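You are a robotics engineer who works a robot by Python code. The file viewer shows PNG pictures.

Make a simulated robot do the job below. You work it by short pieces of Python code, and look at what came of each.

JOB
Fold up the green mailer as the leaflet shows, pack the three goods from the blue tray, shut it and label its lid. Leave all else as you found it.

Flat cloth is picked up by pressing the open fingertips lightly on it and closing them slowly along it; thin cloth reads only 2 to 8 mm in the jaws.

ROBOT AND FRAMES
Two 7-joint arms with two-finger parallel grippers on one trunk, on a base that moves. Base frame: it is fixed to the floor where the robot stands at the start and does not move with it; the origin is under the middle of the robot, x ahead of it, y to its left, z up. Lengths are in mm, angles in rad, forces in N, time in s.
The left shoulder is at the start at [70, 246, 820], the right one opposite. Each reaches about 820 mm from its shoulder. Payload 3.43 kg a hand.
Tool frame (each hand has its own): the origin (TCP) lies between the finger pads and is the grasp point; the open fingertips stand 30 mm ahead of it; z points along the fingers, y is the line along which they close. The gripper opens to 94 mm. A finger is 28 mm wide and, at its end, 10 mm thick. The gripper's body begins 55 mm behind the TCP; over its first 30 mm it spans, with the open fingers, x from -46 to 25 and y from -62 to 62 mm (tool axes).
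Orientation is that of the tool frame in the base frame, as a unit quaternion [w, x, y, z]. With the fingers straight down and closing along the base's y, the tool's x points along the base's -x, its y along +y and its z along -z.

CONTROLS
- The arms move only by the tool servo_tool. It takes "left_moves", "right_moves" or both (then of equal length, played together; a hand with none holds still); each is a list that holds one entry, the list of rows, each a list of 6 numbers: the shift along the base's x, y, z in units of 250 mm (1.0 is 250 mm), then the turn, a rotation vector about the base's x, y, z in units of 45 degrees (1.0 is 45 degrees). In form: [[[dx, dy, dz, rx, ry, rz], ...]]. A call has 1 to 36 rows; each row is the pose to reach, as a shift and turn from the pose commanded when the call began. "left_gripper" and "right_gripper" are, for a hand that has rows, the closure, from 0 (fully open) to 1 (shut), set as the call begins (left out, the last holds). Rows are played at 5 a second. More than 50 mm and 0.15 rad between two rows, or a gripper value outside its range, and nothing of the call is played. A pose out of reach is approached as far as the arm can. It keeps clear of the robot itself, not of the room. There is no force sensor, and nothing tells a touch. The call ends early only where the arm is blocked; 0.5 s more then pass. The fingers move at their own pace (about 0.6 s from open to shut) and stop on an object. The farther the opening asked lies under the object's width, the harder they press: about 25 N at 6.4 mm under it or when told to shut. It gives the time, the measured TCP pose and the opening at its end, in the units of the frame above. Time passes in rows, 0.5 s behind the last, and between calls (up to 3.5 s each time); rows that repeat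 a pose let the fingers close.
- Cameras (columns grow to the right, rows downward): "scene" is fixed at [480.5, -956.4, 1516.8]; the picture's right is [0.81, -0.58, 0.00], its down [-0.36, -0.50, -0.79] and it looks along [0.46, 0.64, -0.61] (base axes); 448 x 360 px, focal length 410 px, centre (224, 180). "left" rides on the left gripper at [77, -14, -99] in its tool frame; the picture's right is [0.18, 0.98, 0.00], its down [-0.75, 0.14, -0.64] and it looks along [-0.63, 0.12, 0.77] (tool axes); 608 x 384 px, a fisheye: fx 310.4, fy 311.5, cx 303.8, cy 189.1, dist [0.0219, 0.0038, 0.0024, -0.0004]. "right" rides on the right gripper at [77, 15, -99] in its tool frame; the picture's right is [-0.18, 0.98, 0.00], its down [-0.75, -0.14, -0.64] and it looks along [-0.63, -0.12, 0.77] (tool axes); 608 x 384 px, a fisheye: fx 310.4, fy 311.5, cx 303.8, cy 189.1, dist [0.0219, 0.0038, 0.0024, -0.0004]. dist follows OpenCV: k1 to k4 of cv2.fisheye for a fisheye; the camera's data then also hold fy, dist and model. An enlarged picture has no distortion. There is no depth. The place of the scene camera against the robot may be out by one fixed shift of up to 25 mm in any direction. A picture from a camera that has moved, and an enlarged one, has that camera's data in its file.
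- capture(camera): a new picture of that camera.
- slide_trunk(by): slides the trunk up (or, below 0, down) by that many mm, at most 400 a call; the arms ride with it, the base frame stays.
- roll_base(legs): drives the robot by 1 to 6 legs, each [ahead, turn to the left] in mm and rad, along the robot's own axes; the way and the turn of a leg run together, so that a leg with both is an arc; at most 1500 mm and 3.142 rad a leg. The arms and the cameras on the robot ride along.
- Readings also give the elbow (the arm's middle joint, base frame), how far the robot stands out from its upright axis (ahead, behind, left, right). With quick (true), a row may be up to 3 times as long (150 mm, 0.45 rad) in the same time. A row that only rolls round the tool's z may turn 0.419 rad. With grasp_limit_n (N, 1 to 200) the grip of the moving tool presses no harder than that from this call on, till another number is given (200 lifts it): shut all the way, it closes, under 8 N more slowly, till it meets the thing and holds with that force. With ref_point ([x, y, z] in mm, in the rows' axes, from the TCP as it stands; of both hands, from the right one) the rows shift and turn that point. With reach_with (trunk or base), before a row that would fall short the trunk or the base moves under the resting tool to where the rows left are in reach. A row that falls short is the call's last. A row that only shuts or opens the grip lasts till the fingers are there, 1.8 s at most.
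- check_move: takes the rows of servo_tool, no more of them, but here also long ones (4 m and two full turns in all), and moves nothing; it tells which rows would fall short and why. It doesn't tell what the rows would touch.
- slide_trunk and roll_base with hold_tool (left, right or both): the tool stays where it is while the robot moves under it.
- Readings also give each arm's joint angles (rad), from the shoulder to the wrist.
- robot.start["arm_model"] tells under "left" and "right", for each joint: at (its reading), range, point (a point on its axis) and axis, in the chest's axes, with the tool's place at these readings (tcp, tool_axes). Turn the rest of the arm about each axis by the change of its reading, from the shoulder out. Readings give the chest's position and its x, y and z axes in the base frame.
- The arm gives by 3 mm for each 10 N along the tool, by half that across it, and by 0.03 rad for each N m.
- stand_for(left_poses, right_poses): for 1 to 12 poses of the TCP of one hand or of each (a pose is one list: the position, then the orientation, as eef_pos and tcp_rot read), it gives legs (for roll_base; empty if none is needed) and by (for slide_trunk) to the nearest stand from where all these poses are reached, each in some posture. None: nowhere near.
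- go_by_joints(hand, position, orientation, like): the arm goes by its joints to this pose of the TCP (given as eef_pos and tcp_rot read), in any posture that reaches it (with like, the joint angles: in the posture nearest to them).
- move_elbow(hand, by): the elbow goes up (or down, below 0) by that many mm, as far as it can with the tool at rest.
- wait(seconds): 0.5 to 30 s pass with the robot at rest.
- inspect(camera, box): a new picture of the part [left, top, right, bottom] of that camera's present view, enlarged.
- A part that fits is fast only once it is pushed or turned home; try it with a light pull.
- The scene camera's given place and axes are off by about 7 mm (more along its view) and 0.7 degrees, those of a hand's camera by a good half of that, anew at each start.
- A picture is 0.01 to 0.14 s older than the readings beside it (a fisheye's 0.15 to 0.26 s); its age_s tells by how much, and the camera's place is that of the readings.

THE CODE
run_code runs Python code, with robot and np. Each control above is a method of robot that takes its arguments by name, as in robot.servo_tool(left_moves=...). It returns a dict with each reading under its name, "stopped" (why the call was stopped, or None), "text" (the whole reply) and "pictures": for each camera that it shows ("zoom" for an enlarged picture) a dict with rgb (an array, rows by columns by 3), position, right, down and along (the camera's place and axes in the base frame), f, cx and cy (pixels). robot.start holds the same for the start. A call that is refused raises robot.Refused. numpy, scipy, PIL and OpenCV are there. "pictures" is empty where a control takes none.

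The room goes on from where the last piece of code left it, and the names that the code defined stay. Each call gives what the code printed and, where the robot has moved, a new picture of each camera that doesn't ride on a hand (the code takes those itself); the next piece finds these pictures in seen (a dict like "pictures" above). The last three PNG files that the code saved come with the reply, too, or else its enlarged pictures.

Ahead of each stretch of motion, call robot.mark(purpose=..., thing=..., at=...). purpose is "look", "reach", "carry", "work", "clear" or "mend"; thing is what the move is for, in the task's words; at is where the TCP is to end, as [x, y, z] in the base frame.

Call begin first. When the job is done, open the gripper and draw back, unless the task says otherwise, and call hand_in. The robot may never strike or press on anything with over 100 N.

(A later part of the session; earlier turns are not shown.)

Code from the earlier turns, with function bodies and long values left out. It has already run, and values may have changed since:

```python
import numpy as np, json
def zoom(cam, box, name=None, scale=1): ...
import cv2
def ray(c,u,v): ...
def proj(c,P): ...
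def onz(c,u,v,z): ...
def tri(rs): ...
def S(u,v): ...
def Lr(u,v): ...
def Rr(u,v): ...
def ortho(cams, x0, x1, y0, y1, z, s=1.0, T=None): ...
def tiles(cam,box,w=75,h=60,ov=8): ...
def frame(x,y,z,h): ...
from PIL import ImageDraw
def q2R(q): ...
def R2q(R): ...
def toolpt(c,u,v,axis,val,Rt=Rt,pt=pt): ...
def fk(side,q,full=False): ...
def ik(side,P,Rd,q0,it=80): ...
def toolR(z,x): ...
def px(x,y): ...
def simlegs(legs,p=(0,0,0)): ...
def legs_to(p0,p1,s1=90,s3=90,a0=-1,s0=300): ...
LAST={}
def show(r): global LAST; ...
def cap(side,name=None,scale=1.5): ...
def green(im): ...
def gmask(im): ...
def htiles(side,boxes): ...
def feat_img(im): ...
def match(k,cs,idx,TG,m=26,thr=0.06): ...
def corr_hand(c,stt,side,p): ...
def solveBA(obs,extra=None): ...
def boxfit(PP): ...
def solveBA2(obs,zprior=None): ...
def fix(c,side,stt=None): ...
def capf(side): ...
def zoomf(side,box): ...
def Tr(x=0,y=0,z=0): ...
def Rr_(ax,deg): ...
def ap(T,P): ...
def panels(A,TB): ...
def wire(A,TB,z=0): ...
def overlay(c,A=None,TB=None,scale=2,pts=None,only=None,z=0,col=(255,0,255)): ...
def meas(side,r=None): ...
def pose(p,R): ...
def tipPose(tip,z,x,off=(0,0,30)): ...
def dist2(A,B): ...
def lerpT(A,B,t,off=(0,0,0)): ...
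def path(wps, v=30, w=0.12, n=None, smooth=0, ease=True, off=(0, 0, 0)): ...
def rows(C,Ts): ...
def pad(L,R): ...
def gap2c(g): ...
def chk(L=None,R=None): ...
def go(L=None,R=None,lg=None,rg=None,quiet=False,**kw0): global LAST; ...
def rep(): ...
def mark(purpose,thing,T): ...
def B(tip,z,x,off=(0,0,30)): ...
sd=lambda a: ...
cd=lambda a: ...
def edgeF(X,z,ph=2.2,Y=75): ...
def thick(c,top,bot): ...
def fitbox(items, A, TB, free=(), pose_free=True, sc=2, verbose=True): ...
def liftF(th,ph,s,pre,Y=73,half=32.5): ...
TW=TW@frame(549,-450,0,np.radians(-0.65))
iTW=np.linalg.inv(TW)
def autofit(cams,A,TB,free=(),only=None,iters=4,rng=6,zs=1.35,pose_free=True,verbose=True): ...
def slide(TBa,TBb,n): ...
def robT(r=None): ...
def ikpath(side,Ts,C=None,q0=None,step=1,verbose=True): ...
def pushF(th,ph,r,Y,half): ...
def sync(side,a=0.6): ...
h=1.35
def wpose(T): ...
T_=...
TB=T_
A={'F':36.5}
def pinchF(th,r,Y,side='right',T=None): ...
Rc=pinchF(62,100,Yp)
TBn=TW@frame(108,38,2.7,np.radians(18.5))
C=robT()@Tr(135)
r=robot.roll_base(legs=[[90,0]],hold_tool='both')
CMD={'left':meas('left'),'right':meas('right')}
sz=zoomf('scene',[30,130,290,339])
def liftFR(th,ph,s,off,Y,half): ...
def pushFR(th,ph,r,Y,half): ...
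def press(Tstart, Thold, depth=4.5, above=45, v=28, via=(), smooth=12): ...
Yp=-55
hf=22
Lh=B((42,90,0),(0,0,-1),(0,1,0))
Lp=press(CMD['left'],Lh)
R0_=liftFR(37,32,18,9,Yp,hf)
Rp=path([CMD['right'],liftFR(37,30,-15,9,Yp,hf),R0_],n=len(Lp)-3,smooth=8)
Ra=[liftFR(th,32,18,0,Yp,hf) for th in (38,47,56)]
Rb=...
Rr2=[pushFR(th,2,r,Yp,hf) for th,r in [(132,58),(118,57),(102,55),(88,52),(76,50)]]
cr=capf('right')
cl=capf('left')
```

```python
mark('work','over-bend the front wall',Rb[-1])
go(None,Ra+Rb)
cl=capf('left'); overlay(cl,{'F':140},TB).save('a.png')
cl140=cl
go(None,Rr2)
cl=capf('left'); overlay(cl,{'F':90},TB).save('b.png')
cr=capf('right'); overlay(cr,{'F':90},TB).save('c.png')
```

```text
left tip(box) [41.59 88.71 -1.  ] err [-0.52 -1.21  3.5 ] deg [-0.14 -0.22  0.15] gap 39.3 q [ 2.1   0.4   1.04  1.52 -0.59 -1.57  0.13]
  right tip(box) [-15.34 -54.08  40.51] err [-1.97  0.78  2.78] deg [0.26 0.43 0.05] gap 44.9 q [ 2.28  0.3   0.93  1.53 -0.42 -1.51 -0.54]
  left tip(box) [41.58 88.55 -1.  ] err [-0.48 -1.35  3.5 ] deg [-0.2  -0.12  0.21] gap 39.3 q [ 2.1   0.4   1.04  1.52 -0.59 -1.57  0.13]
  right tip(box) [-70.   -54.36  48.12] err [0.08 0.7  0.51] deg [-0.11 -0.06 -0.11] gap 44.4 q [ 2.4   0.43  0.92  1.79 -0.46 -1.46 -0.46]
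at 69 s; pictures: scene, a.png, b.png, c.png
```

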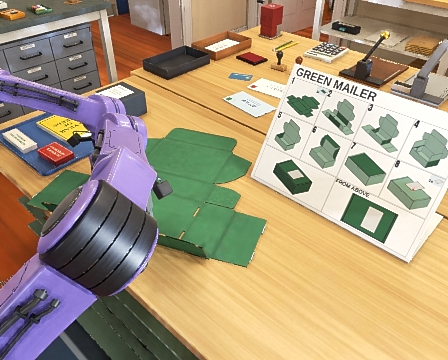

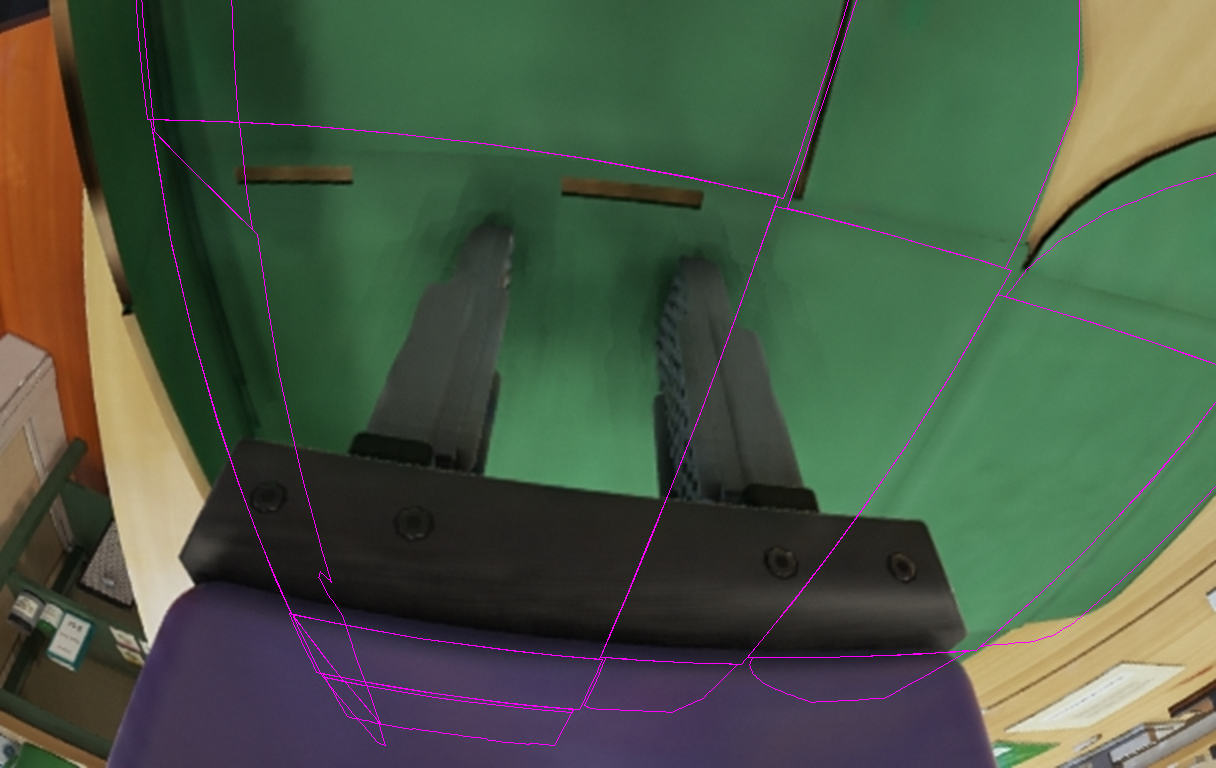

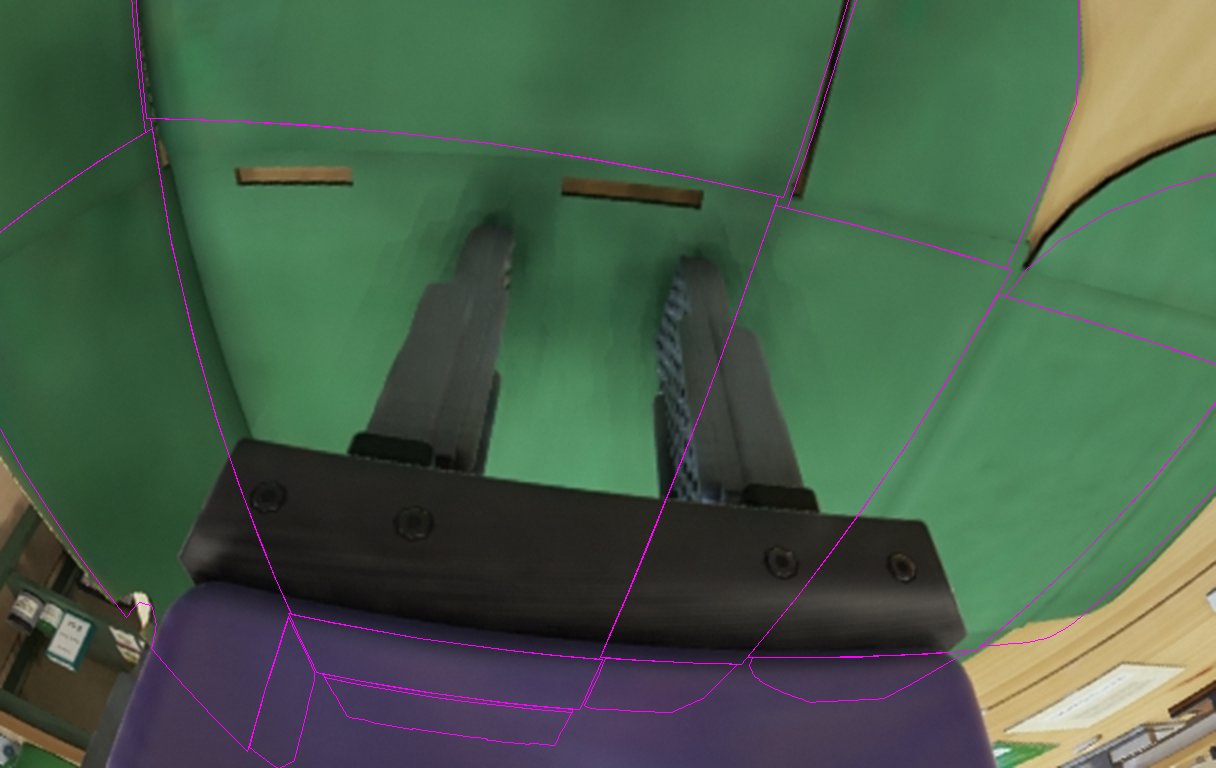

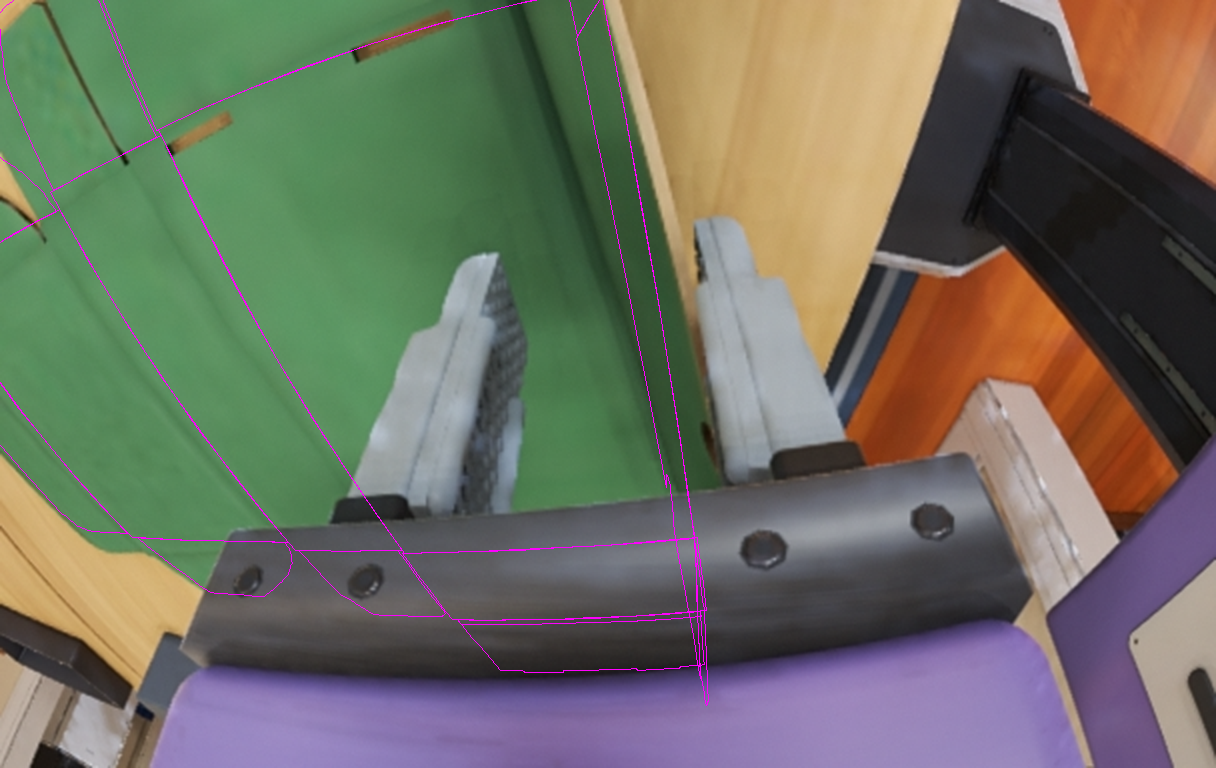

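```python
sz=zoomf('scene',[130,110,290,280])
it=[(cl,(235,168),'base',(-57.2,117.6,h)),(cl,(353,167),'base',(-24.8,117.6,h)),(cl,(561,178),'base',(24.8,117.6,h)),(cl,(703,191),'base',(57.2,117.6,h)),(cr,(350,50),'base',(-24.8,-117.6,h)),(cr,(165,144),'base',(57.2,-117.6,h))]
T_,_=fitbox(it,A,TB); print(wpose(T_))
TB,_=autofit([sz],{'F':80},T_,only=['R1','R3','BR','DR','tuck'],rng=5); iTB=np.linalg.inv(TB)
fitbox([(cl140,(128,312),'F',(74.7,-118.2,0))],{'F':120},TB,free=['F'],pose_free=False)
rep()
for a in (72,76,80): print(a,proj(cr,ap(panels({'F':a},TB)['F'][0],[(74.7,10,1.35),(74.7,10,-1.35),(74.7,90,1.35),(74.7,90,-1.35)])).ravel()*2)
z=zoomf('right',[300,90,400,250]); overlay(z,{'F':76},TB,scale=1.5).save('a.png')
```

```text
shift [12.15 -3.03] turn deg 4.215722045048223 {} res [1.16 0.8  0.59 0.22 1.06 1.22]
(array([150.9,  39.2,   2.7]), 21.94)
n 86 med res 0.38 box in W [151.39  42.  ] 22.15 {}
shift [ 0. -0.] turn deg 2.4736355174168015e-06 {'F': np.float64(118.7)} res [1.6]
  left tip(box) [34.95 86.62 -1.  ] err [-0.58 -1.31  3.5 ] deg [-0.21 -0.1   0.21] gap 39.3 q [ 2.1   0.4   1.04  1.52 -0.59 -1.57  0.13]
  right tip(box) [-87.33 -47.25  48.12] err [0.14 0.69 0.51] deg [-0.11 -0.05 -0.11] gap 44.4 q [ 2.4   0.43  0.92  1.79 -0.46 -1.46 -0.46]
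72 [690.83 453.4  700.73 449.38 607.64 145.62 621.89 140.82]
76 [671.25 460.43 681.45 456.92 579.6  154.79 594.18 150.06]
80 [651.25 466.41 661.64 463.45 551.28 163.72 565.95 159.14]
at 69 s; pictures: a.png
```

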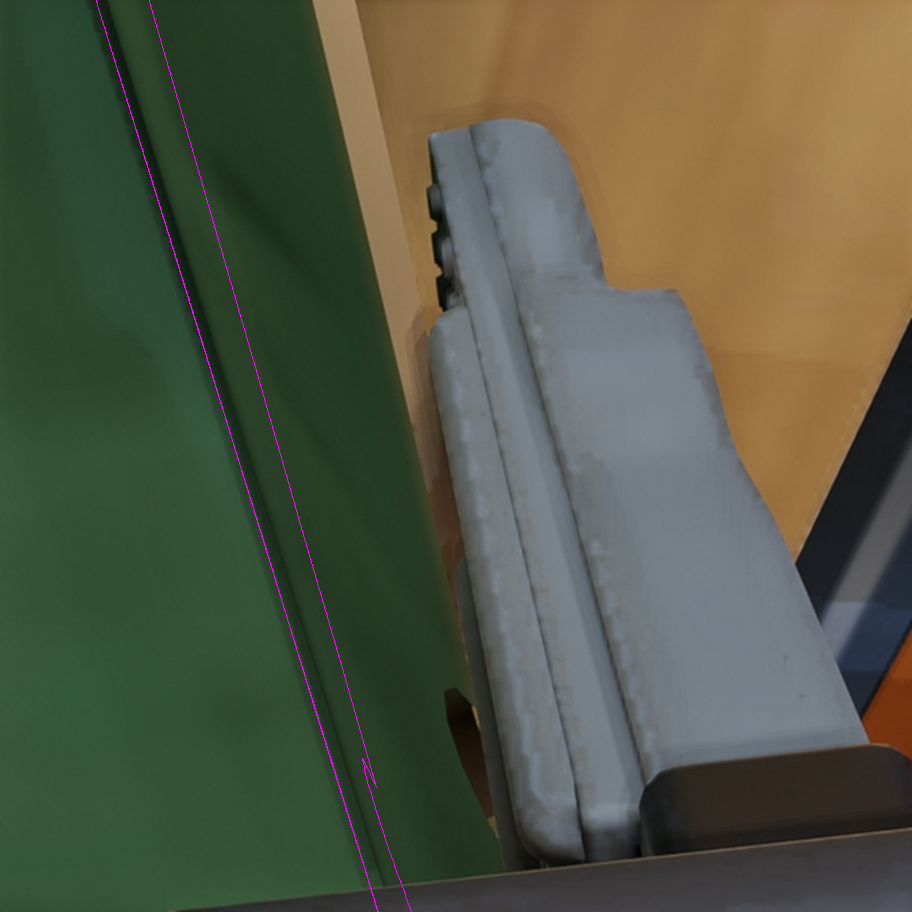

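```python
Yp=-35
Rs=liftFR(52,22,12,0,Yp,hf)
mark('work','over-bend the front wall',Rs)
go(path([CMD['left'],Tr(z=-3)@CMD['left']],n=4,ease=False),path([CMD['right'],Rs],n=4))
cr=capf('right')
im=overlay(cr,{'F':60},TB); im.save('a.png')
for a in (56,60,64,68): print(a,proj(cr,ap(panels({'F':a},TB)['F'][0],[(74.7,10,1.35),(74.7,10,-1.35),(74.7,90,1.35),(74.7,90,-1.35)])).ravel()*2)
```

```text
left tip(box) [34.9  86.59 -1.  ] err [-0.58 -1.31  6.5 ] deg [-0.26  0.    0.15] gap 39.3 q [ 2.1   0.39  1.04  1.52 -0.59 -1.57  0.13]
  right tip(box) [-102.96  -34.06   53.03] err [-2.21  0.9  -0.81] deg [ 0.1  -0.23 -0.02] gap 44.4 q [ 2.55  0.59  0.91  2.15 -0.92 -1.1  -0.35]
56 [677.04 397.62 687.45 394.67 620.22  66.11 634.71  63.06]
60 [656.56 402.61 667.22 400.14 591.77  72.1  606.55  68.99]
64 [635.79 406.61 646.57 404.66 563.14  78.13 577.95  75.01]
68 [614.99 409.59 625.75 408.18 534.82  84.09 549.41  81.02]
at 71 s; pictures: scene, a.png
```

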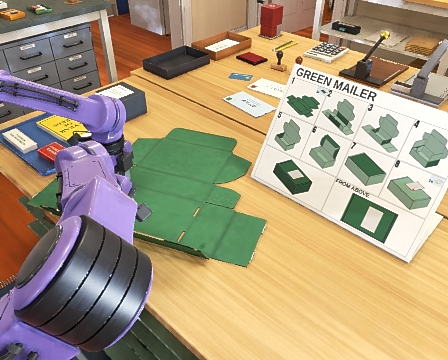

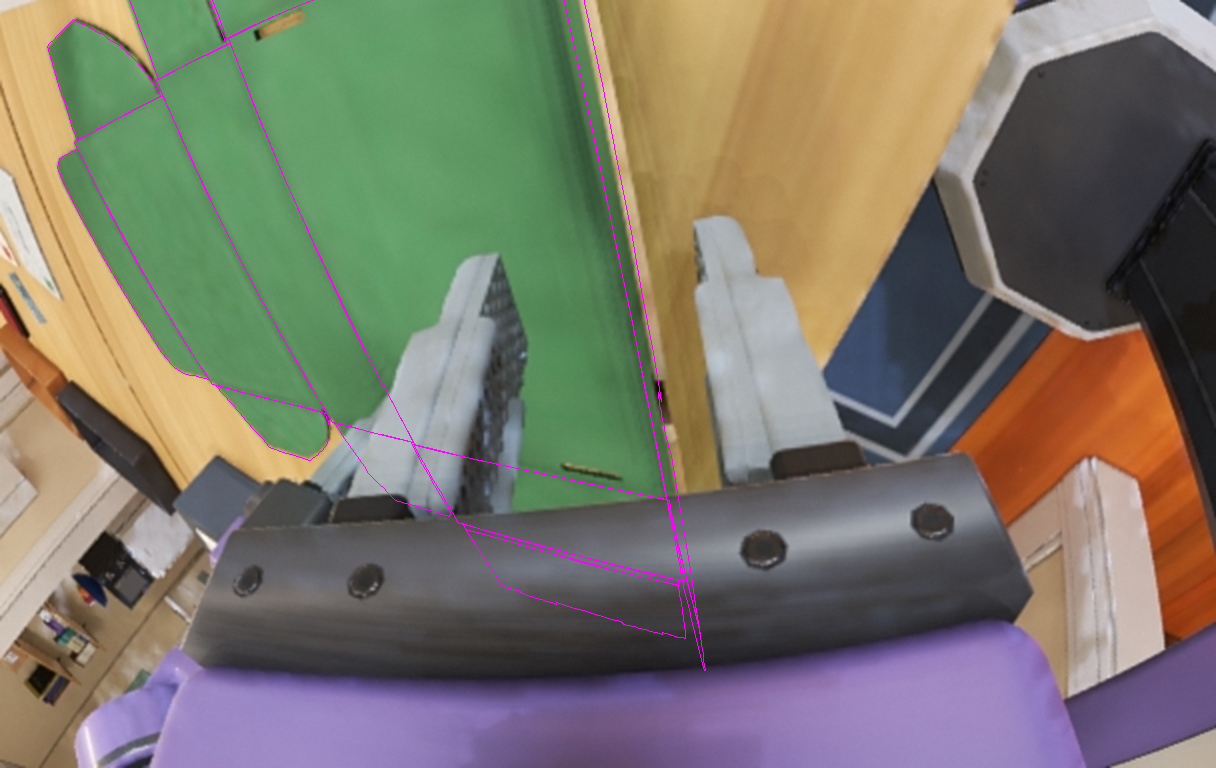

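```python
Rb=[liftFR(62,22,11,0,Yp,hf)]+[pushFR(th,ph,r,Yp,hf) for th,ph,r in [(73,21,65),(84,19,64),(95,17,62),(106,15,60),(117,15,58),(128,15,57),(139,15,56),(149,15,55),(157,15,55),(163,15,55),(164,15,55)]]
Rr2=[pushFR(th,ph,r,Yp,hf) for th,ph,r in [(152,14,56),(135,12,57),(116,9,57),(97,6,56),(80,3,54),(70,2,52)]]
chk(None,Rb+Rr2)
go(None,Rb)
cl163=capf('left'); overlay(cl163,{'F':163},TB).save('a.png')
go(None,Rr2)
cl=capf('left'); overlay(cl,{'F':90},TB).save('b.png')
cr=capf('right'); overlay(cr,{'F':90},TB).save('c.png')
```

```text
check: every row is in reach
  left tip(box) [34.53 86.64 -1.  ] err [-1.11 -1.2   6.5 ] deg [-0.36 -0.31  0.05] gap 38.5 q [ 2.09  0.39  1.04  1.51 -0.59 -1.57  0.12]
  right tip(box) [ -7.   -35.14  32.5 ] err [-1.95 -0.24 11.72] deg [0.14 0.19 0.23] gap 43.8 q [ 2.28  0.34  0.95  1.65 -0.72 -1.23 -0.56]
  left tip(box) [34.42 86.7  -1.  ] err [-1.03 -1.26  6.5 ] deg [-0.15  0.05  0.15] gap 38.5 q [ 2.1   0.4   1.04  1.52 -0.59 -1.57  0.13]
  right tip(box) [-77.4  -33.92  47.92] err [-1.72  1.15  0.1 ] deg [-0.14 -0.16  0.18] gap 44.3 q [ 2.36  0.38  0.96  1.73 -0.46 -1.48 -0.52]
at 76 s; pictures: scene, a.png, b.png, c.png
```

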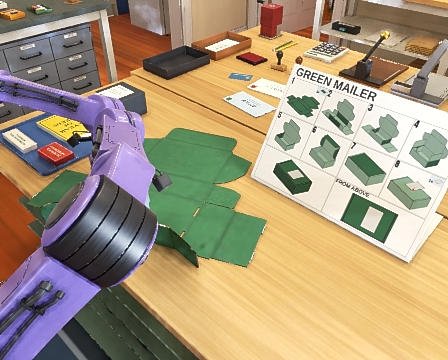

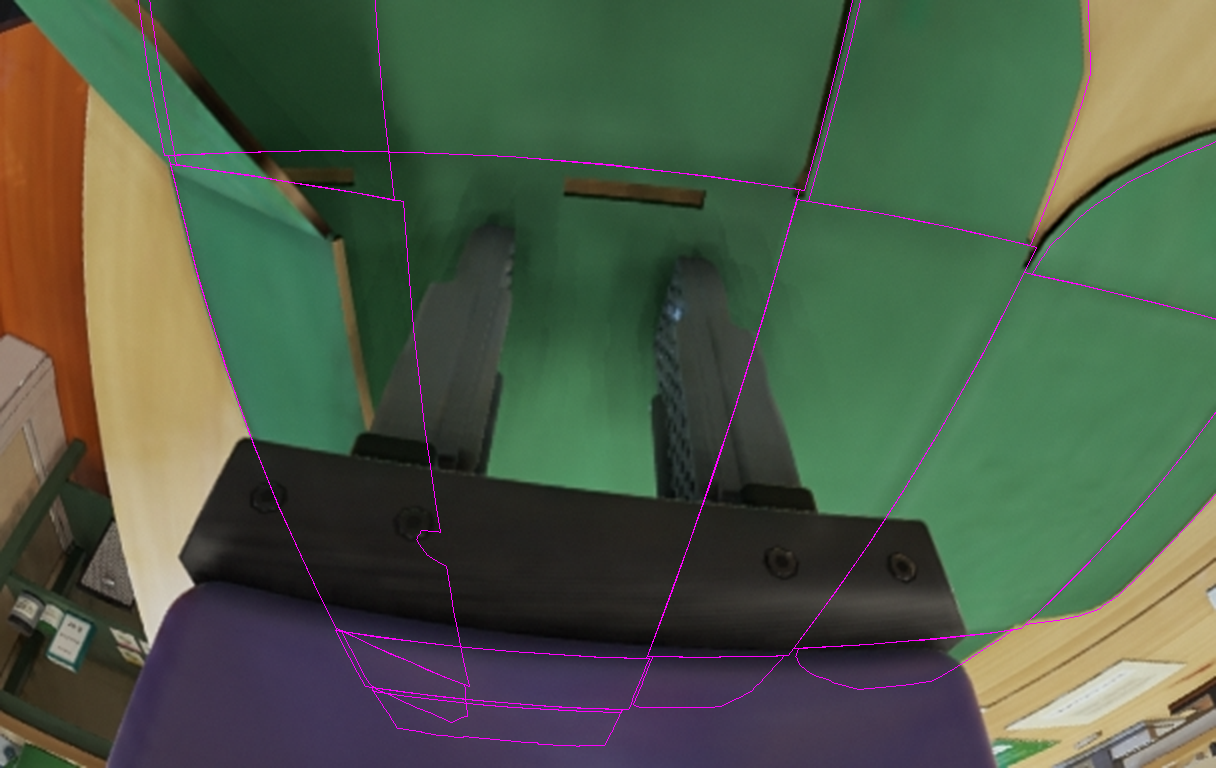

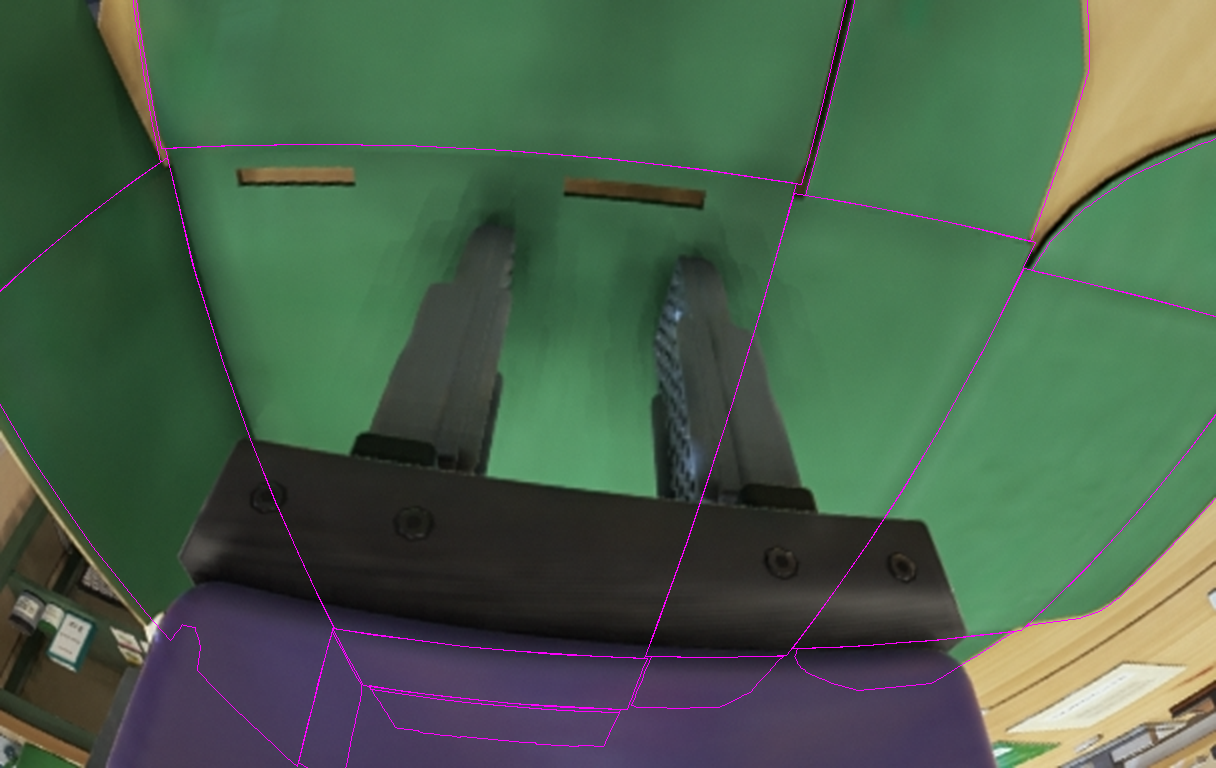

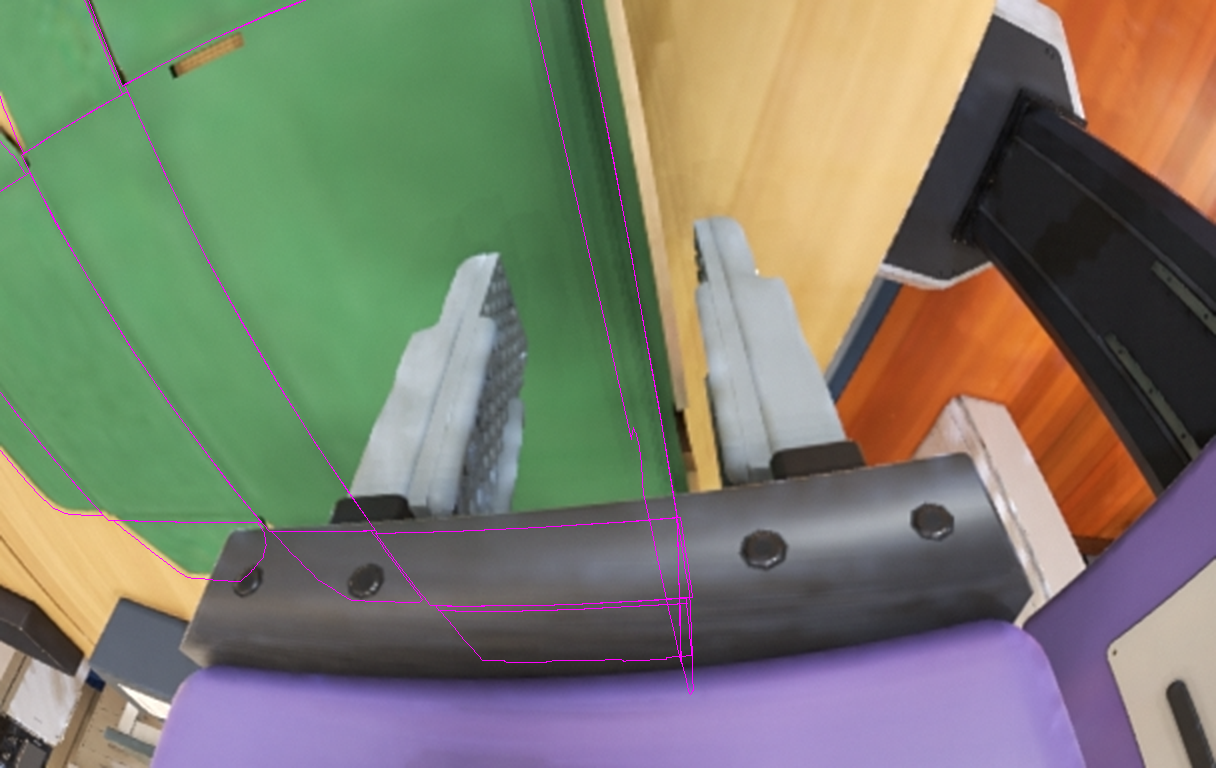

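```python
fitbox([(cl163,(338,238),'F',(74.7,-118.2,0))],{'F':150},TB,free=['F'],pose_free=False)
fitbox([(cr,(679,410),'F',(74.7,10,0))],{'F':80},TB,free=['F'],pose_free=False)
sz=zoomf('scene',[140,200,240,280]); overlay(sz,{'F':80,'FR':-15},TB).save('a.png')
sz2=zoomf('scene',[0,150,100,230]); overlay(sz2,{'F':80,'FL':-15},TB).save('b.png')
```

```text
shift [-0.  0.] turn deg 1.4948738071492983e-06 {'F': np.float64(148.8)} res [0.26]
shift [ 0. -0.] turn deg 4.903760577888666e-05 {'F': np.float64(80.4)} res [5.07]
at 76 s; pictures: a.png, b.png
```

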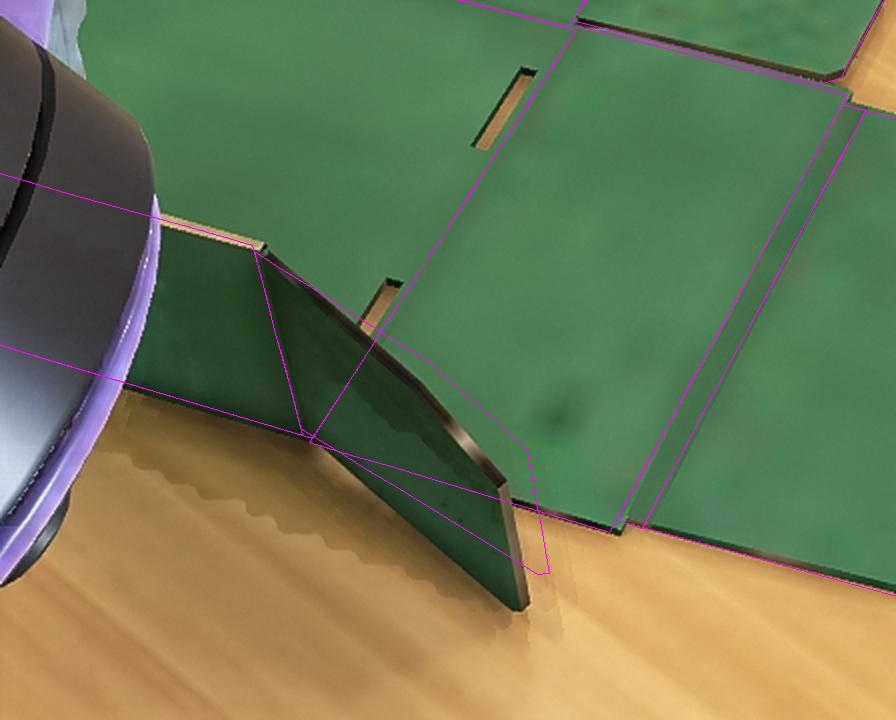

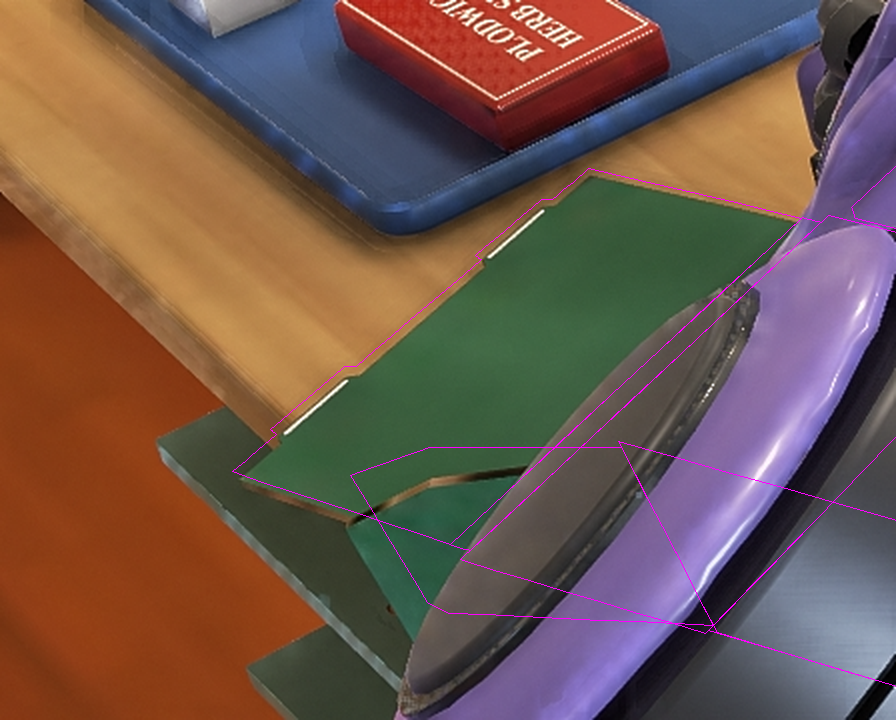

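```python
A={'F':80,'FL':-27,'FR':-27}
def hand_prims(side,g):
    P=[]
    def bx(nm,lo,hi,R=np.eye(3),o=(0,0,0)):
        lo=np.array(lo,float);hi=np.array(hi,float); P.append((nm,'box',np.array(o)+R@((lo+hi)/2),R,(hi-lo)/2))
    for s,nm in ((1,'f+'),(-1,'f-')):
        ys=lambda a,b:sorted([s*(g/2+a),s*(g/2+b)])
        y=ys(0,10); bx(nm,(-14,y[0],0),(14,y[1],30))
        y=ys(0,14); bx(nm,(-14,y[0],-45),(14,y[1],0))
        y=ys(2,16); bx('carr',(-30,y[0],-56),(16,y[1],-45))
    w=max(56,g/2+15); bx('body',(-46,-w,-104),(25,w,-55))
    P.append(('ring','cyl',np.array([0,0,-125.]),None,(43,25)))
    P.append(('wrist','sph',np.array([0,0,-190.]),None,60))
    sg=-1 if side=='left' else 1
    al=np.array([-0.63,-0.12*sg,0.77]); rt=np.array([-0.18*sg,0.98,0]); al/=np.linalg.norm(al); rt-=al*(al@rt); rt/=np.linalg.norm(rt)
    bx('cam',(-17,-17,-30),(17,17,2),np.stack([rt,np.cross(al,rt),al],1),(77,14.5*sg,-99))
    bx('brk',(40,-2+8*sg-8,-128),(80,2+8*sg+8,-112))
    return P
def sdf(pr,X):
    nm,t,c,R,s=pr; Y=X-c
    if t=='box':
        q=np.abs(Y@R)-s; return np.linalg.norm(np.maximum(q,0),axis=1)+np.minimum(q.max(1),0)
    if t=='sph': return np.linalg.norm(Y,axis=1)-s
    q=np.stack([np.hypot(Y[:,0],Y[:,1])-s[0],np.abs(Y[:,2])-s[1]],1); return np.linalg.norm(np.maximum(q,0),axis=1)+np.minimum(q.max(1),0)
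def prim_pts(pr):
    nm,t,c,R,s=pr
    if t=='box': return c+(np.array([[a,b,d] for a in(-1,0,1) for b in(-1,0,1) for d in(-1,0,1)])*s)@R.T
    if t=='sph':
        k=np.arange(60)+.5; ph=np.arccos(1-2*k/60); th=np.pi*(1+5**.5)*k
        return c+s*np.stack([np.cos(th)*np.sin(ph),np.sin(th)*np.sin(ph),np.cos(ph)],1)
    a=np.linspace(0,2*np.pi,16,endpoint=False); return np.vstack([c+np.stack([s[0]*np.cos(a),s[0]*np.sin(a),np.full(16,z)],1) for z in(-s[1],s[1])])
PS={}
for k,(T,poly) in panels({},np.eye(4)).items():
    poly=np.array(poly,np.float32); lo=poly.min(0);hi=poly.max(0)
    g_=[(x,y) for x in np.arange(lo[0],hi[0],7) for y in np.arange(lo[1],hi[1],7) if cv2.pointPolygonTest(poly,(float(x),float(y)),False)>=0]
    for i in range(len(poly)):
        a,b=poly[i],poly[(i+1)%len(poly)]; g_+=list(np.linspace(a,b,int(np.linalg.norm(b-a)/3)+2))
    PS[k]=np.c_[np.array(g_),np.zeros(len(g_))]
def boxpts(lo,hi,st=12):
    return np.array([(x,y,z) for x in np.linspace(lo[0],hi[0],int((hi[0]-lo[0])/st)+2) for y in np.linspace(lo[1],hi[1],int((hi[1]-lo[1])/st)+2) for z in (hi[2],)])
ENV={'tray':ap(TW,boxpts((60,332,0),(325,640,16))),'goods':ap(TW,boxpts((80,350,0),(300,600,32))),'disp':ap(TW,boxpts((335,400,0),(480,530,75))),
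     'leaf':ap(TW,[(419+t*0.37,y,t*0.93) for t in np.arange(0,310,12) for y in np.arange(-480,-50,12)])}
def clear(side,T,g,A,TBx,lim=10,env=True):
    iT=np.linalg.inv(T); out={}; pr=hand_prims(side,g)
    objs={k:ap(iT@Tp,PS[k]) for k,(Tp,_) in panels(A,TBx).items()}
    if env: objs.update({k:ap(iT,v) for k,v in ENV.items()})
    for p in pr:
        for k,X in objs.items():
            d=sdf(p,X).min()-1.35
            if d<lim: out[(p[0],k)]=min(d,out.get((p[0],k),99))
        W=ap(iTW@T,prim_pts(p)); W=W[W[:,0]>-2]
        if len(W) and W[:,2].min()<lim: out[(p[0],'table')]=min(W[:,2].min(),out.get((p[0],'table'),99))
    return {a+'|'+b:round(float(v)) for (a,b),v in out.items()}
def handhand(TL,gl,TR,gr):
    X=np.linalg.inv(TL)@TR; pts=ap(X,np.vstack([prim_pts(p) for p in hand_prims('right',gr)])); p2=ap(np.linalg.inv(X),np.vstack([prim_pts(p) for p in hand_prims('left',gl)]))
    return round(float(min(min(sdf(p,pts).min() for p in hand_prims('left',gl)),min(sdf(p,p2).min() for p in hand_prims('right',gr)))))
def pitched(T,al): return T@Tr(-78.7,0,-2.7)@Rr_('y',-al)@Tr(78.7,0,2.7)
def earPinch(A,TBx,r0,Y0,inc,back=0):
    Tw=panels(A,TBx)['B'][0]; z=np.array([-sd(inc),-cd(inc),0]); x=np.array([-cd(inc),sd(inc),0])
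    return Tw@tipPose(np.array([r0,Y0,0])-back*z,z,x)
for r0,Y0,inc in [(30,130,40),(28,134,45),(34,132,38)]:
    print(r0,Y0,inc)
    for al,b in [(20,0),(10,40),(0,90),(0,125),(0,135),(0,140)]:
        Ax={**A,'B':b}; Tx=pitched(TB,al); T=earPinch(Ax,Tx,r0,Y0,inc)
        print('  ',al,b,{k:v for k,v in clear('left',T,2.7,Ax,Tx).items() if 'f' not in k[:1] or 'BL' not in k})
Ts_=[earPinch({**A,'B':b},pitched(TB,al),30,130,40) for al,b in [(20,0),(15,20),(10,40),(0,65),(0,90),(0,115),(0,135)]]
q,_=ikpath('left',path([CMD['left'],Ts_[0]],n=6)+Ts_)
def drawhand(im,c,side,T,g,scale=2):
    D=ImageDraw.Draw(im)
    for p in hand_prims(side,g):
        for u,v in proj(c,ap(T,prim_pts(p)))*scale: D.ellipse([u-1.5,v-1.5,u+1.5,v+1.5],fill=(255,255,0))
    return im
```

```text
30 130 40
   20 0 {'f+|B': 2, 'carr|BL': 9, 'f-|B': 2, 'body|DL': 3}
   10 40 {'f+|B': 2, 'carr|BL': 9, 'f-|B': 2, 'body|DL': 3}
   0 90 {'f+|B': 2, 'carr|BL': 9, 'f-|B': 2, 'body|DL': 3, 'cam|goods': 4}
   0 125 {'f+|B': 2, 'carr|BL': 9, 'f-|B': 2, 'f-|L1': 8, 'body|DL': 3, 'cam|tray': -2, 'cam|goods': 1}
   0 135 {'f+|B': 2, 'carr|BL': 9, 'f-|B': 2, 'f-|L1': 5, 'f-|table': 7, 'body|L2': 9, 'body|L3': 5, 'body|DL': 3, 'body|table': 8, 'cam|L3': 3, 'cam|tray': -5, 'cam|goods': 3, 'cam|table': 3}
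   0 140 {'f+|B': 2, 'carr|BL': 9, 'f-|B': 2, 'f-|L1': 4, 'f-|table': 5, 'body|L1': 7, 'body|L2': 3, 'body|L3': -1, 'body|DL': 3, 'body|table': 1, 'cam|L3': -2, 'cam|tray': -7, 'cam|goods': 7, 'cam|table': -2}
28 134 45
   20 0 {'f+|B': 5, 'f-|B': 5, 'body|DL': -1}
   10 40 {'f+|B': 5, 'f-|B': 5, 'body|DL': -1}
   0 90 {'f+|B': 5, 'f-|B': 5, 'body|DL': -1}
   0 125 {'f+|B': 5, 'f-|B': 5, 'f-|L1': 7, 'f-|table': 10, 'body|DL': -1, 'cam|tray': 8, 'cam|goods': 6}
   0 135 {'f+|B': 5, 'f-|B': 5, 'f-|L1': 4, 'f-|table': 6, 'body|L3': 9, 'body|DL': -1, 'cam|tray': 1, 'cam|goods': 7}
   0 140 {'f+|B': 5, 'f-|B': 5, 'f-|L1': 3, 'f-|table': 4, 'body|L1': 9, 'body|L2': 5, 'body|L3': 3, 'body|DL': -1, 'body|table': 4, 'cam|L3': 5, 'cam|tray': -1, 'cam|goods': 10, 'cam|table': 7}
34 132 38
   20 0 {'f+|B': 4, 'f-|B': 4, 'body|DL': 6, 'body|goods': 6}
   10 40 {'f+|B': 4, 'f-|B': 4, 'body|DL': 6}
   0 90 {'f+|B': 4, 'f-|B': 4, 'body|DL': 6, 'cam|goods': 2}
   0 125 {'f+|B': 4, 'f-|B': 4, 'body|DL': 6, 'cam|tray': -2, 'cam|goods': -1}
   0 135 {'f+|B': 4, 'f-|B': 4, 'f-|L1': 7, 'f-|table': 10, 'body|L3': 7, 'body|DL': 6, 'body|table': 9, 'cam|L3': 2, 'cam|tray': -8, 'cam|goods': 2, 'cam|table': 2}
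   0 140 {'f+|B': 4, 'f-|B': 4, 'f-|L1': 5, 'f-|table': 7, 'body|L1': 10, 'body|L2': 6, 'body|L3': 1, 'body|DL': 6, 'body|table': 1, 'cam|L3': -2, 'cam|tray': -9, 'cam|goods': 6, 'cam|table': -3}
left [ 2.08  0.5   1.07  1.5  -0.46 -1.58  0.1 ] err 0.0 0.0 mg 0.89 sv 0.36 wrist [563. 131.  55.] elbow [326. 362. 109.]
left [ 2.02  0.57  1.09  1.41 -0.26 -1.62  0.05] err 0.0 0.0 mg 0.95 sv 0.34 wrist [591. 182.  50.] elbow [324. 380.  91.]
left [ 1.94  0.63  1.11  1.29 -0.02 -1.69  0.02] err 0.0 0.0 mg 1.02 sv 0.31 wrist [617. 240.  32.] elbow [322. 396.  71.]
left [ 1.86  0.68  1.13  1.19  0.23 -1.76  0.03] err 0.0 0.0 mg 1.08 sv 0.27 wrist [632. 292.   5.] elbow [320. 407.  50.]
left [ 1.79  0.71  1.15  1.12  0.44 -1.81  0.06] err 0.0 0.0 mg 1.05 sv 0.25 wrist [638. 330. -24.] elbow [318. 415.  32.]
left [ 1.73  0.74  1.17  1.08  0.61 -1.84  0.1 ] err 0.0 0.0 mg 1.02 sv 0.24 wrist [637. 356. -50.] elbow [315. 422.  16.]
left [ 1.73  0.74  1.15  1.08  0.62 -1.84  0.09] err 0.0 0.0 mg 1.02 sv 0.24 wrist [637. 356. -50.] elbow [315. 422.  18.]
left [ 1.83  0.79  1.11  1.2   0.41 -1.66 -0.13] err 0.0 0.0 mg 1.14 sv 0.27 wrist [622. 350. -23.] elbow [302. 434.  36.]
left [ 1.92  0.87  1.08  1.37  0.18 -1.43 -0.33] err 0.0 0.0 mg 1.05 sv 0.31 wrist [597. 340.  -3.] elbow [284. 450.  50.]
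left [ 1.96  0.95  1.06  1.55 -0.08 -1.17 -0.52] err 0.0 0.0 mg 0.96 sv 0.34 wrist [564. 327.  -7.] elbow [265. 467.  51.]
left [ 2.09  1.1   1.02  1.88 -0.58 -0.8  -0.59] err 0.0 0.0 mg 0.63 sv 0.31 wrist [497. 300.  10.] elbow [226. 493.  57.]
left [ 2.2   1.2   0.9   2.16 -1.38 -0.5  -0.34] err 0.0 0.0 mg 0.35 sv 0.17 wrist [430. 273.  -6.] elbow [198. 508.  54.]
left [ 1.94  1.3   1.08  2.33 -2.27 -0.53  0.14] err 0.0 0.0 mg 0.18 sv 0.18 wrist [385. 254. -40.] elbow [185. 518.  19.]
at 76 s; pictures: none, as the robot has not moved
```

```python
sync('right',0.6)
Rpin=pinchF(80,18,-35)
TP=pitched(TB,20)
Le=earPinch(A,TP,30,130,40)
Lsb=TP@Tr(y=88)@np.linalg.inv(TP)@Le
Lv=B((50,130,55),(0,-0.25,-1),(-0.3,1,0))
Lp=path([CMD['left'],Tr(z=22)@CMD['left'],Lv,Tr(z=25)@Lsb,Lsb],v=28,smooth=14)
for T in Lp[::2]: print(clear('left',T,50,A,TB,lim=12),handhand(T,50,Rpin,3))
print(clear('left',Lsb,50,A,TP,lim=15))
Rpit=[pinchF(th,18,-35) for th in np.linspace(76,46,7)]
Rp=path([CMD['right'],Rpin],n=4)
chk(Lp+[Lp[-1]]*7,Rp+[Rp[-1]]*(len(Lp)-4)+Rpit)
```

```text
{'f+|base': 11, 'f-|base': 11} 42
{} 63
{} 90
{} 128
{} 151
{} 172
{} 195
{} 217
{} 238
{'f+|goods': 6, 'carr|goods': 7, 'body|tray': 8, 'body|goods': -4}
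check: every row is in reach
at 76 s; pictures: scene
```

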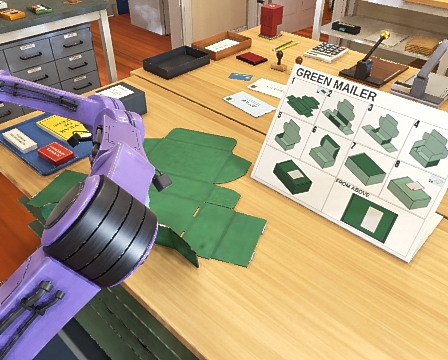

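```python
TP=pitched(TB,23); Le=earPinch(A,TP,30,130,40)
Lsb=Tr(z=15)@TP@Tr(y=88)@np.linalg.inv(TP)@Le
Lp=path([CMD['left'],Tr(z=22)@CMD['left'],Lv,Tr(z=20)@Lsb,Lsb],v=28,smooth=14)
print([clear('left',T,50,A,TB,lim=12) for T in Lp[-4:]])
mark('reach','front wall of the green mailer',Rpin)
go(None,Rp,quiet=True)
go(Lp,[Rpin],lg=50,rg=0)
mark('work','tip the blank up by its front wall',Rpit[-1])
go(None,Rpit)
cl=capf('left'); cr=capf('right'); sz=zoomf('scene',[80,60,300,280])
overlay(cl,A,TP).save('a.png'); overlay(cr,A,TP).save('b.png'); overlay(sz,A,TP).save('c.png')
```

```text
[{}, {}, {}, {}]
  left tip(box) [ 91.45 217.3   86.55] err [-1.82 -0.68 -0.3 ] deg [-0.22  0.   -0.02] gap 49.5 q [ 1.78  0.92  1.15  1.13  0.62 -2.    0.16]
  right tip(box) [-81.49 -34.85  16.44] err [0.41 0.11 0.08] deg [ 0.14  0.14 -0.28] gap 7.4 q [ 2.38  0.45  0.91  1.92 -0.71 -1.23 -0.47]
  left tip(box) [ 91.17 217.6   87.05] err [-2.1  -0.38  0.2 ] deg [-0.22  0.   -0.02] gap 49.5 q [ 1.79  0.92  1.15  1.13  0.62 -2.    0.16]
  right tip(box) [-91.59 -35.8   12.1 ] err [-0.36 -0.95  0.52] deg [0.18 0.06 0.21] gap 7.4 q [ 2.52  0.64  0.75  2.43 -1.89 -0.86  0.28]
at 84 s; pictures: scene, a.png, b.png, c.png
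```

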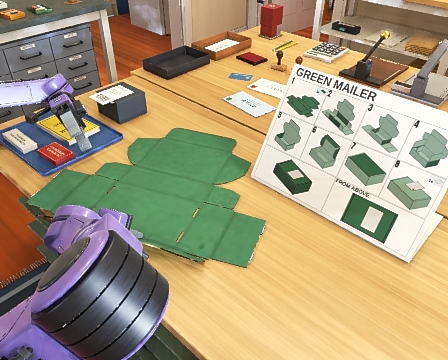

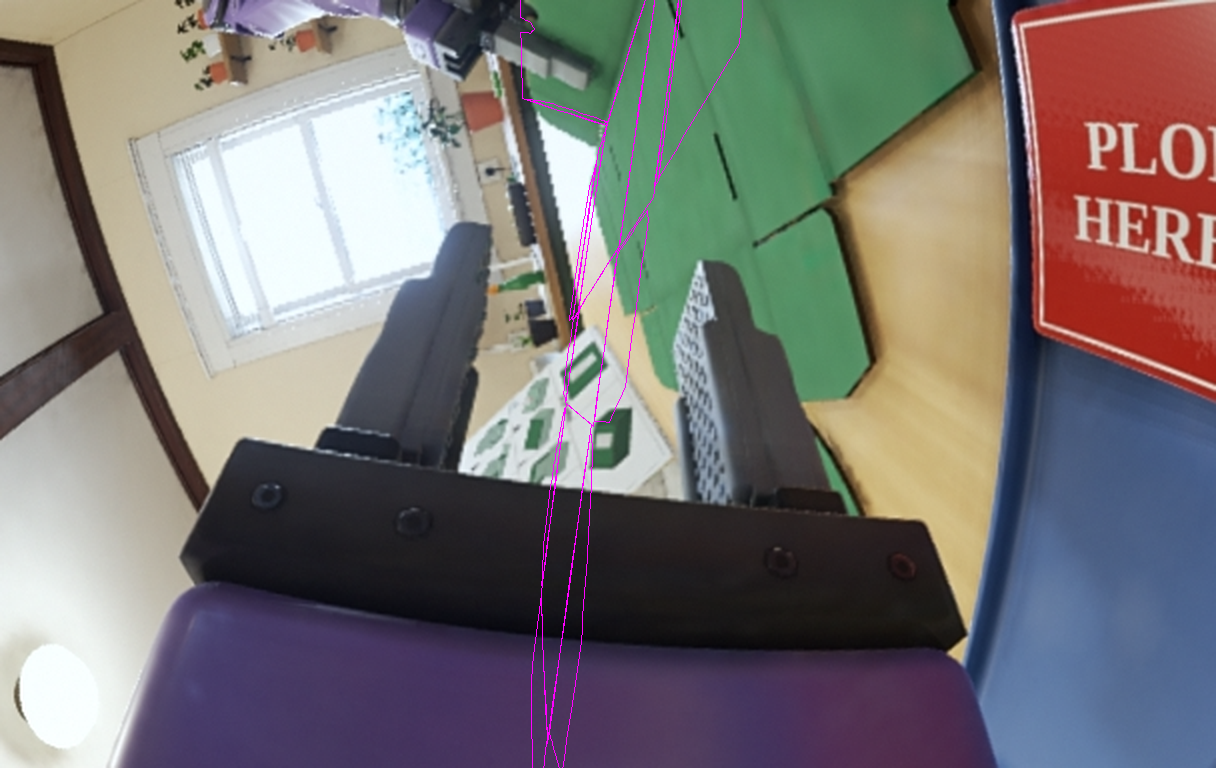

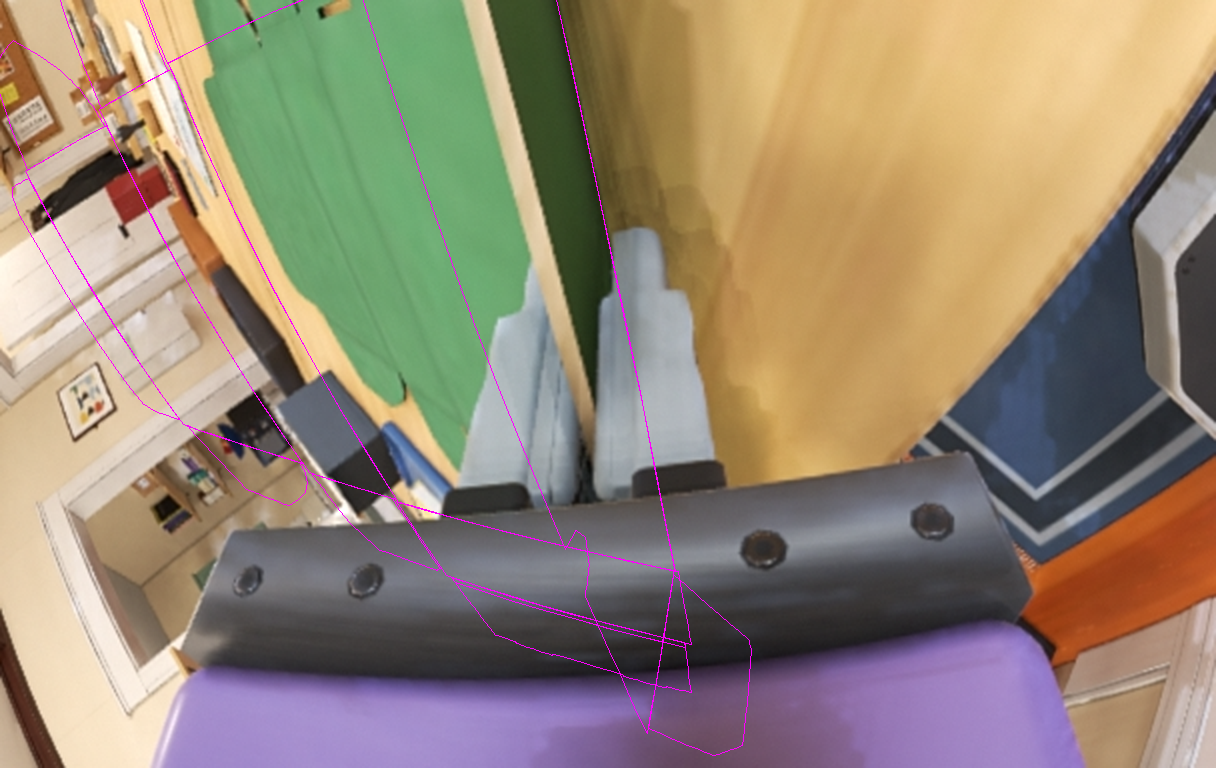

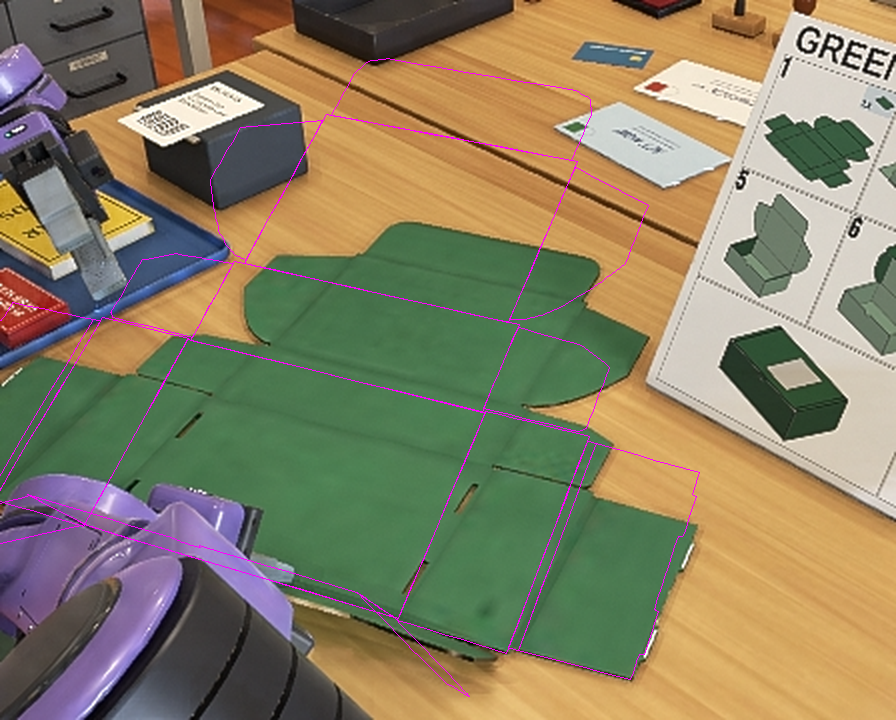

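```python
TB,_=autofit([sz],{'F':46},TB,only=['R1','R3','BR','DR','tuck','DL','BL','L3'],rng=6); iTB=np.linalg.inv(TB)
TB1=TW@frame(80,34,2.7,np.radians(17)); TB2=TW@frame(42,31,2.7,np.radians(10)); TBe=TW@frame(32,29,2.7,np.radians(4))
Tb=path([TB,TB1,TB2,TBe],v=16,w=0.045,smooth=10)
for T in Tb:
    Wp={k:ap(iTW@Tp,PS[k]) for k,(Tp,_) in panels({'F':80},T).items()}
    X=np.vstack([Wp[k] for k in ('DR','tuck','lid')]); dl=np.hypot(np.maximum(419-X[:,0],0),np.maximum(X[:,1]+55,0)).min()
    X=Wp['L3']; dt=np.hypot(np.maximum(60-X[:,0],0),np.maximum(333-X[:,1],0)).min()
    print(wpose(T),round(dl),round(dt))
ths=np.minimum(46+7.5*np.arange(1,len(Tb)+1),86)
Rp=[Tr(z=0.5)@pinchF(th,18,-35,T=T) for th,T in zip(ths,Tb)]
print(ap(iTB@CMD['right'],(0,0,30)),ap(iTB@pinchF(46,18,-35),(0,0,30)))
def seesaw(T,al): return TW@Tr(3,0,-3)@Rr_('y',-al)@Tr(-3,0,3)@iTW@T
Rs=[pinchF(86+al*0.72,18,-35,T=seesaw(TBe,al)) for al in (4,10,16,22,27,31,32)]
chk(None,Rp+Rs)
```

```text
n 106 med res 0.34 box in W [149.01  41.06] 22.3 {}
(array([139.1,  40. ,   2.7]), 21.54) 15 9
(array([128.5,  39. ,   2.7]), 20.73) 15 9
(array([116.8,  37.8,   2.7]), 19.83) 14 10
(array([103.9,  36.4,   2.7]), 18.84) 12 11
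(array([89.9, 35. ,  2.7]), 17.68) 12 12
(array([75.3, 33.7,  2.7]), 15.92) 27 13
(array([61.5, 32.5,  2.7]), 13.57) 44 14
(array([50.1, 31.6,  2.7]), 11.3) 52 16
(array([42.4, 30.8,  2.7]), 9.21) 40 17
(array([37.9, 30.1,  2.7]), 7.32) 31 19
(array([34.7, 29.5,  2.7]), 5.61) 23 20
(array([32. , 29. ,  2.7]), 4.0) 16 21
[-88.73 -34.78  11.6 ] [-91.2 -35.   11.6]
check: every row is in reach
at 84 s; pictures: scene
```

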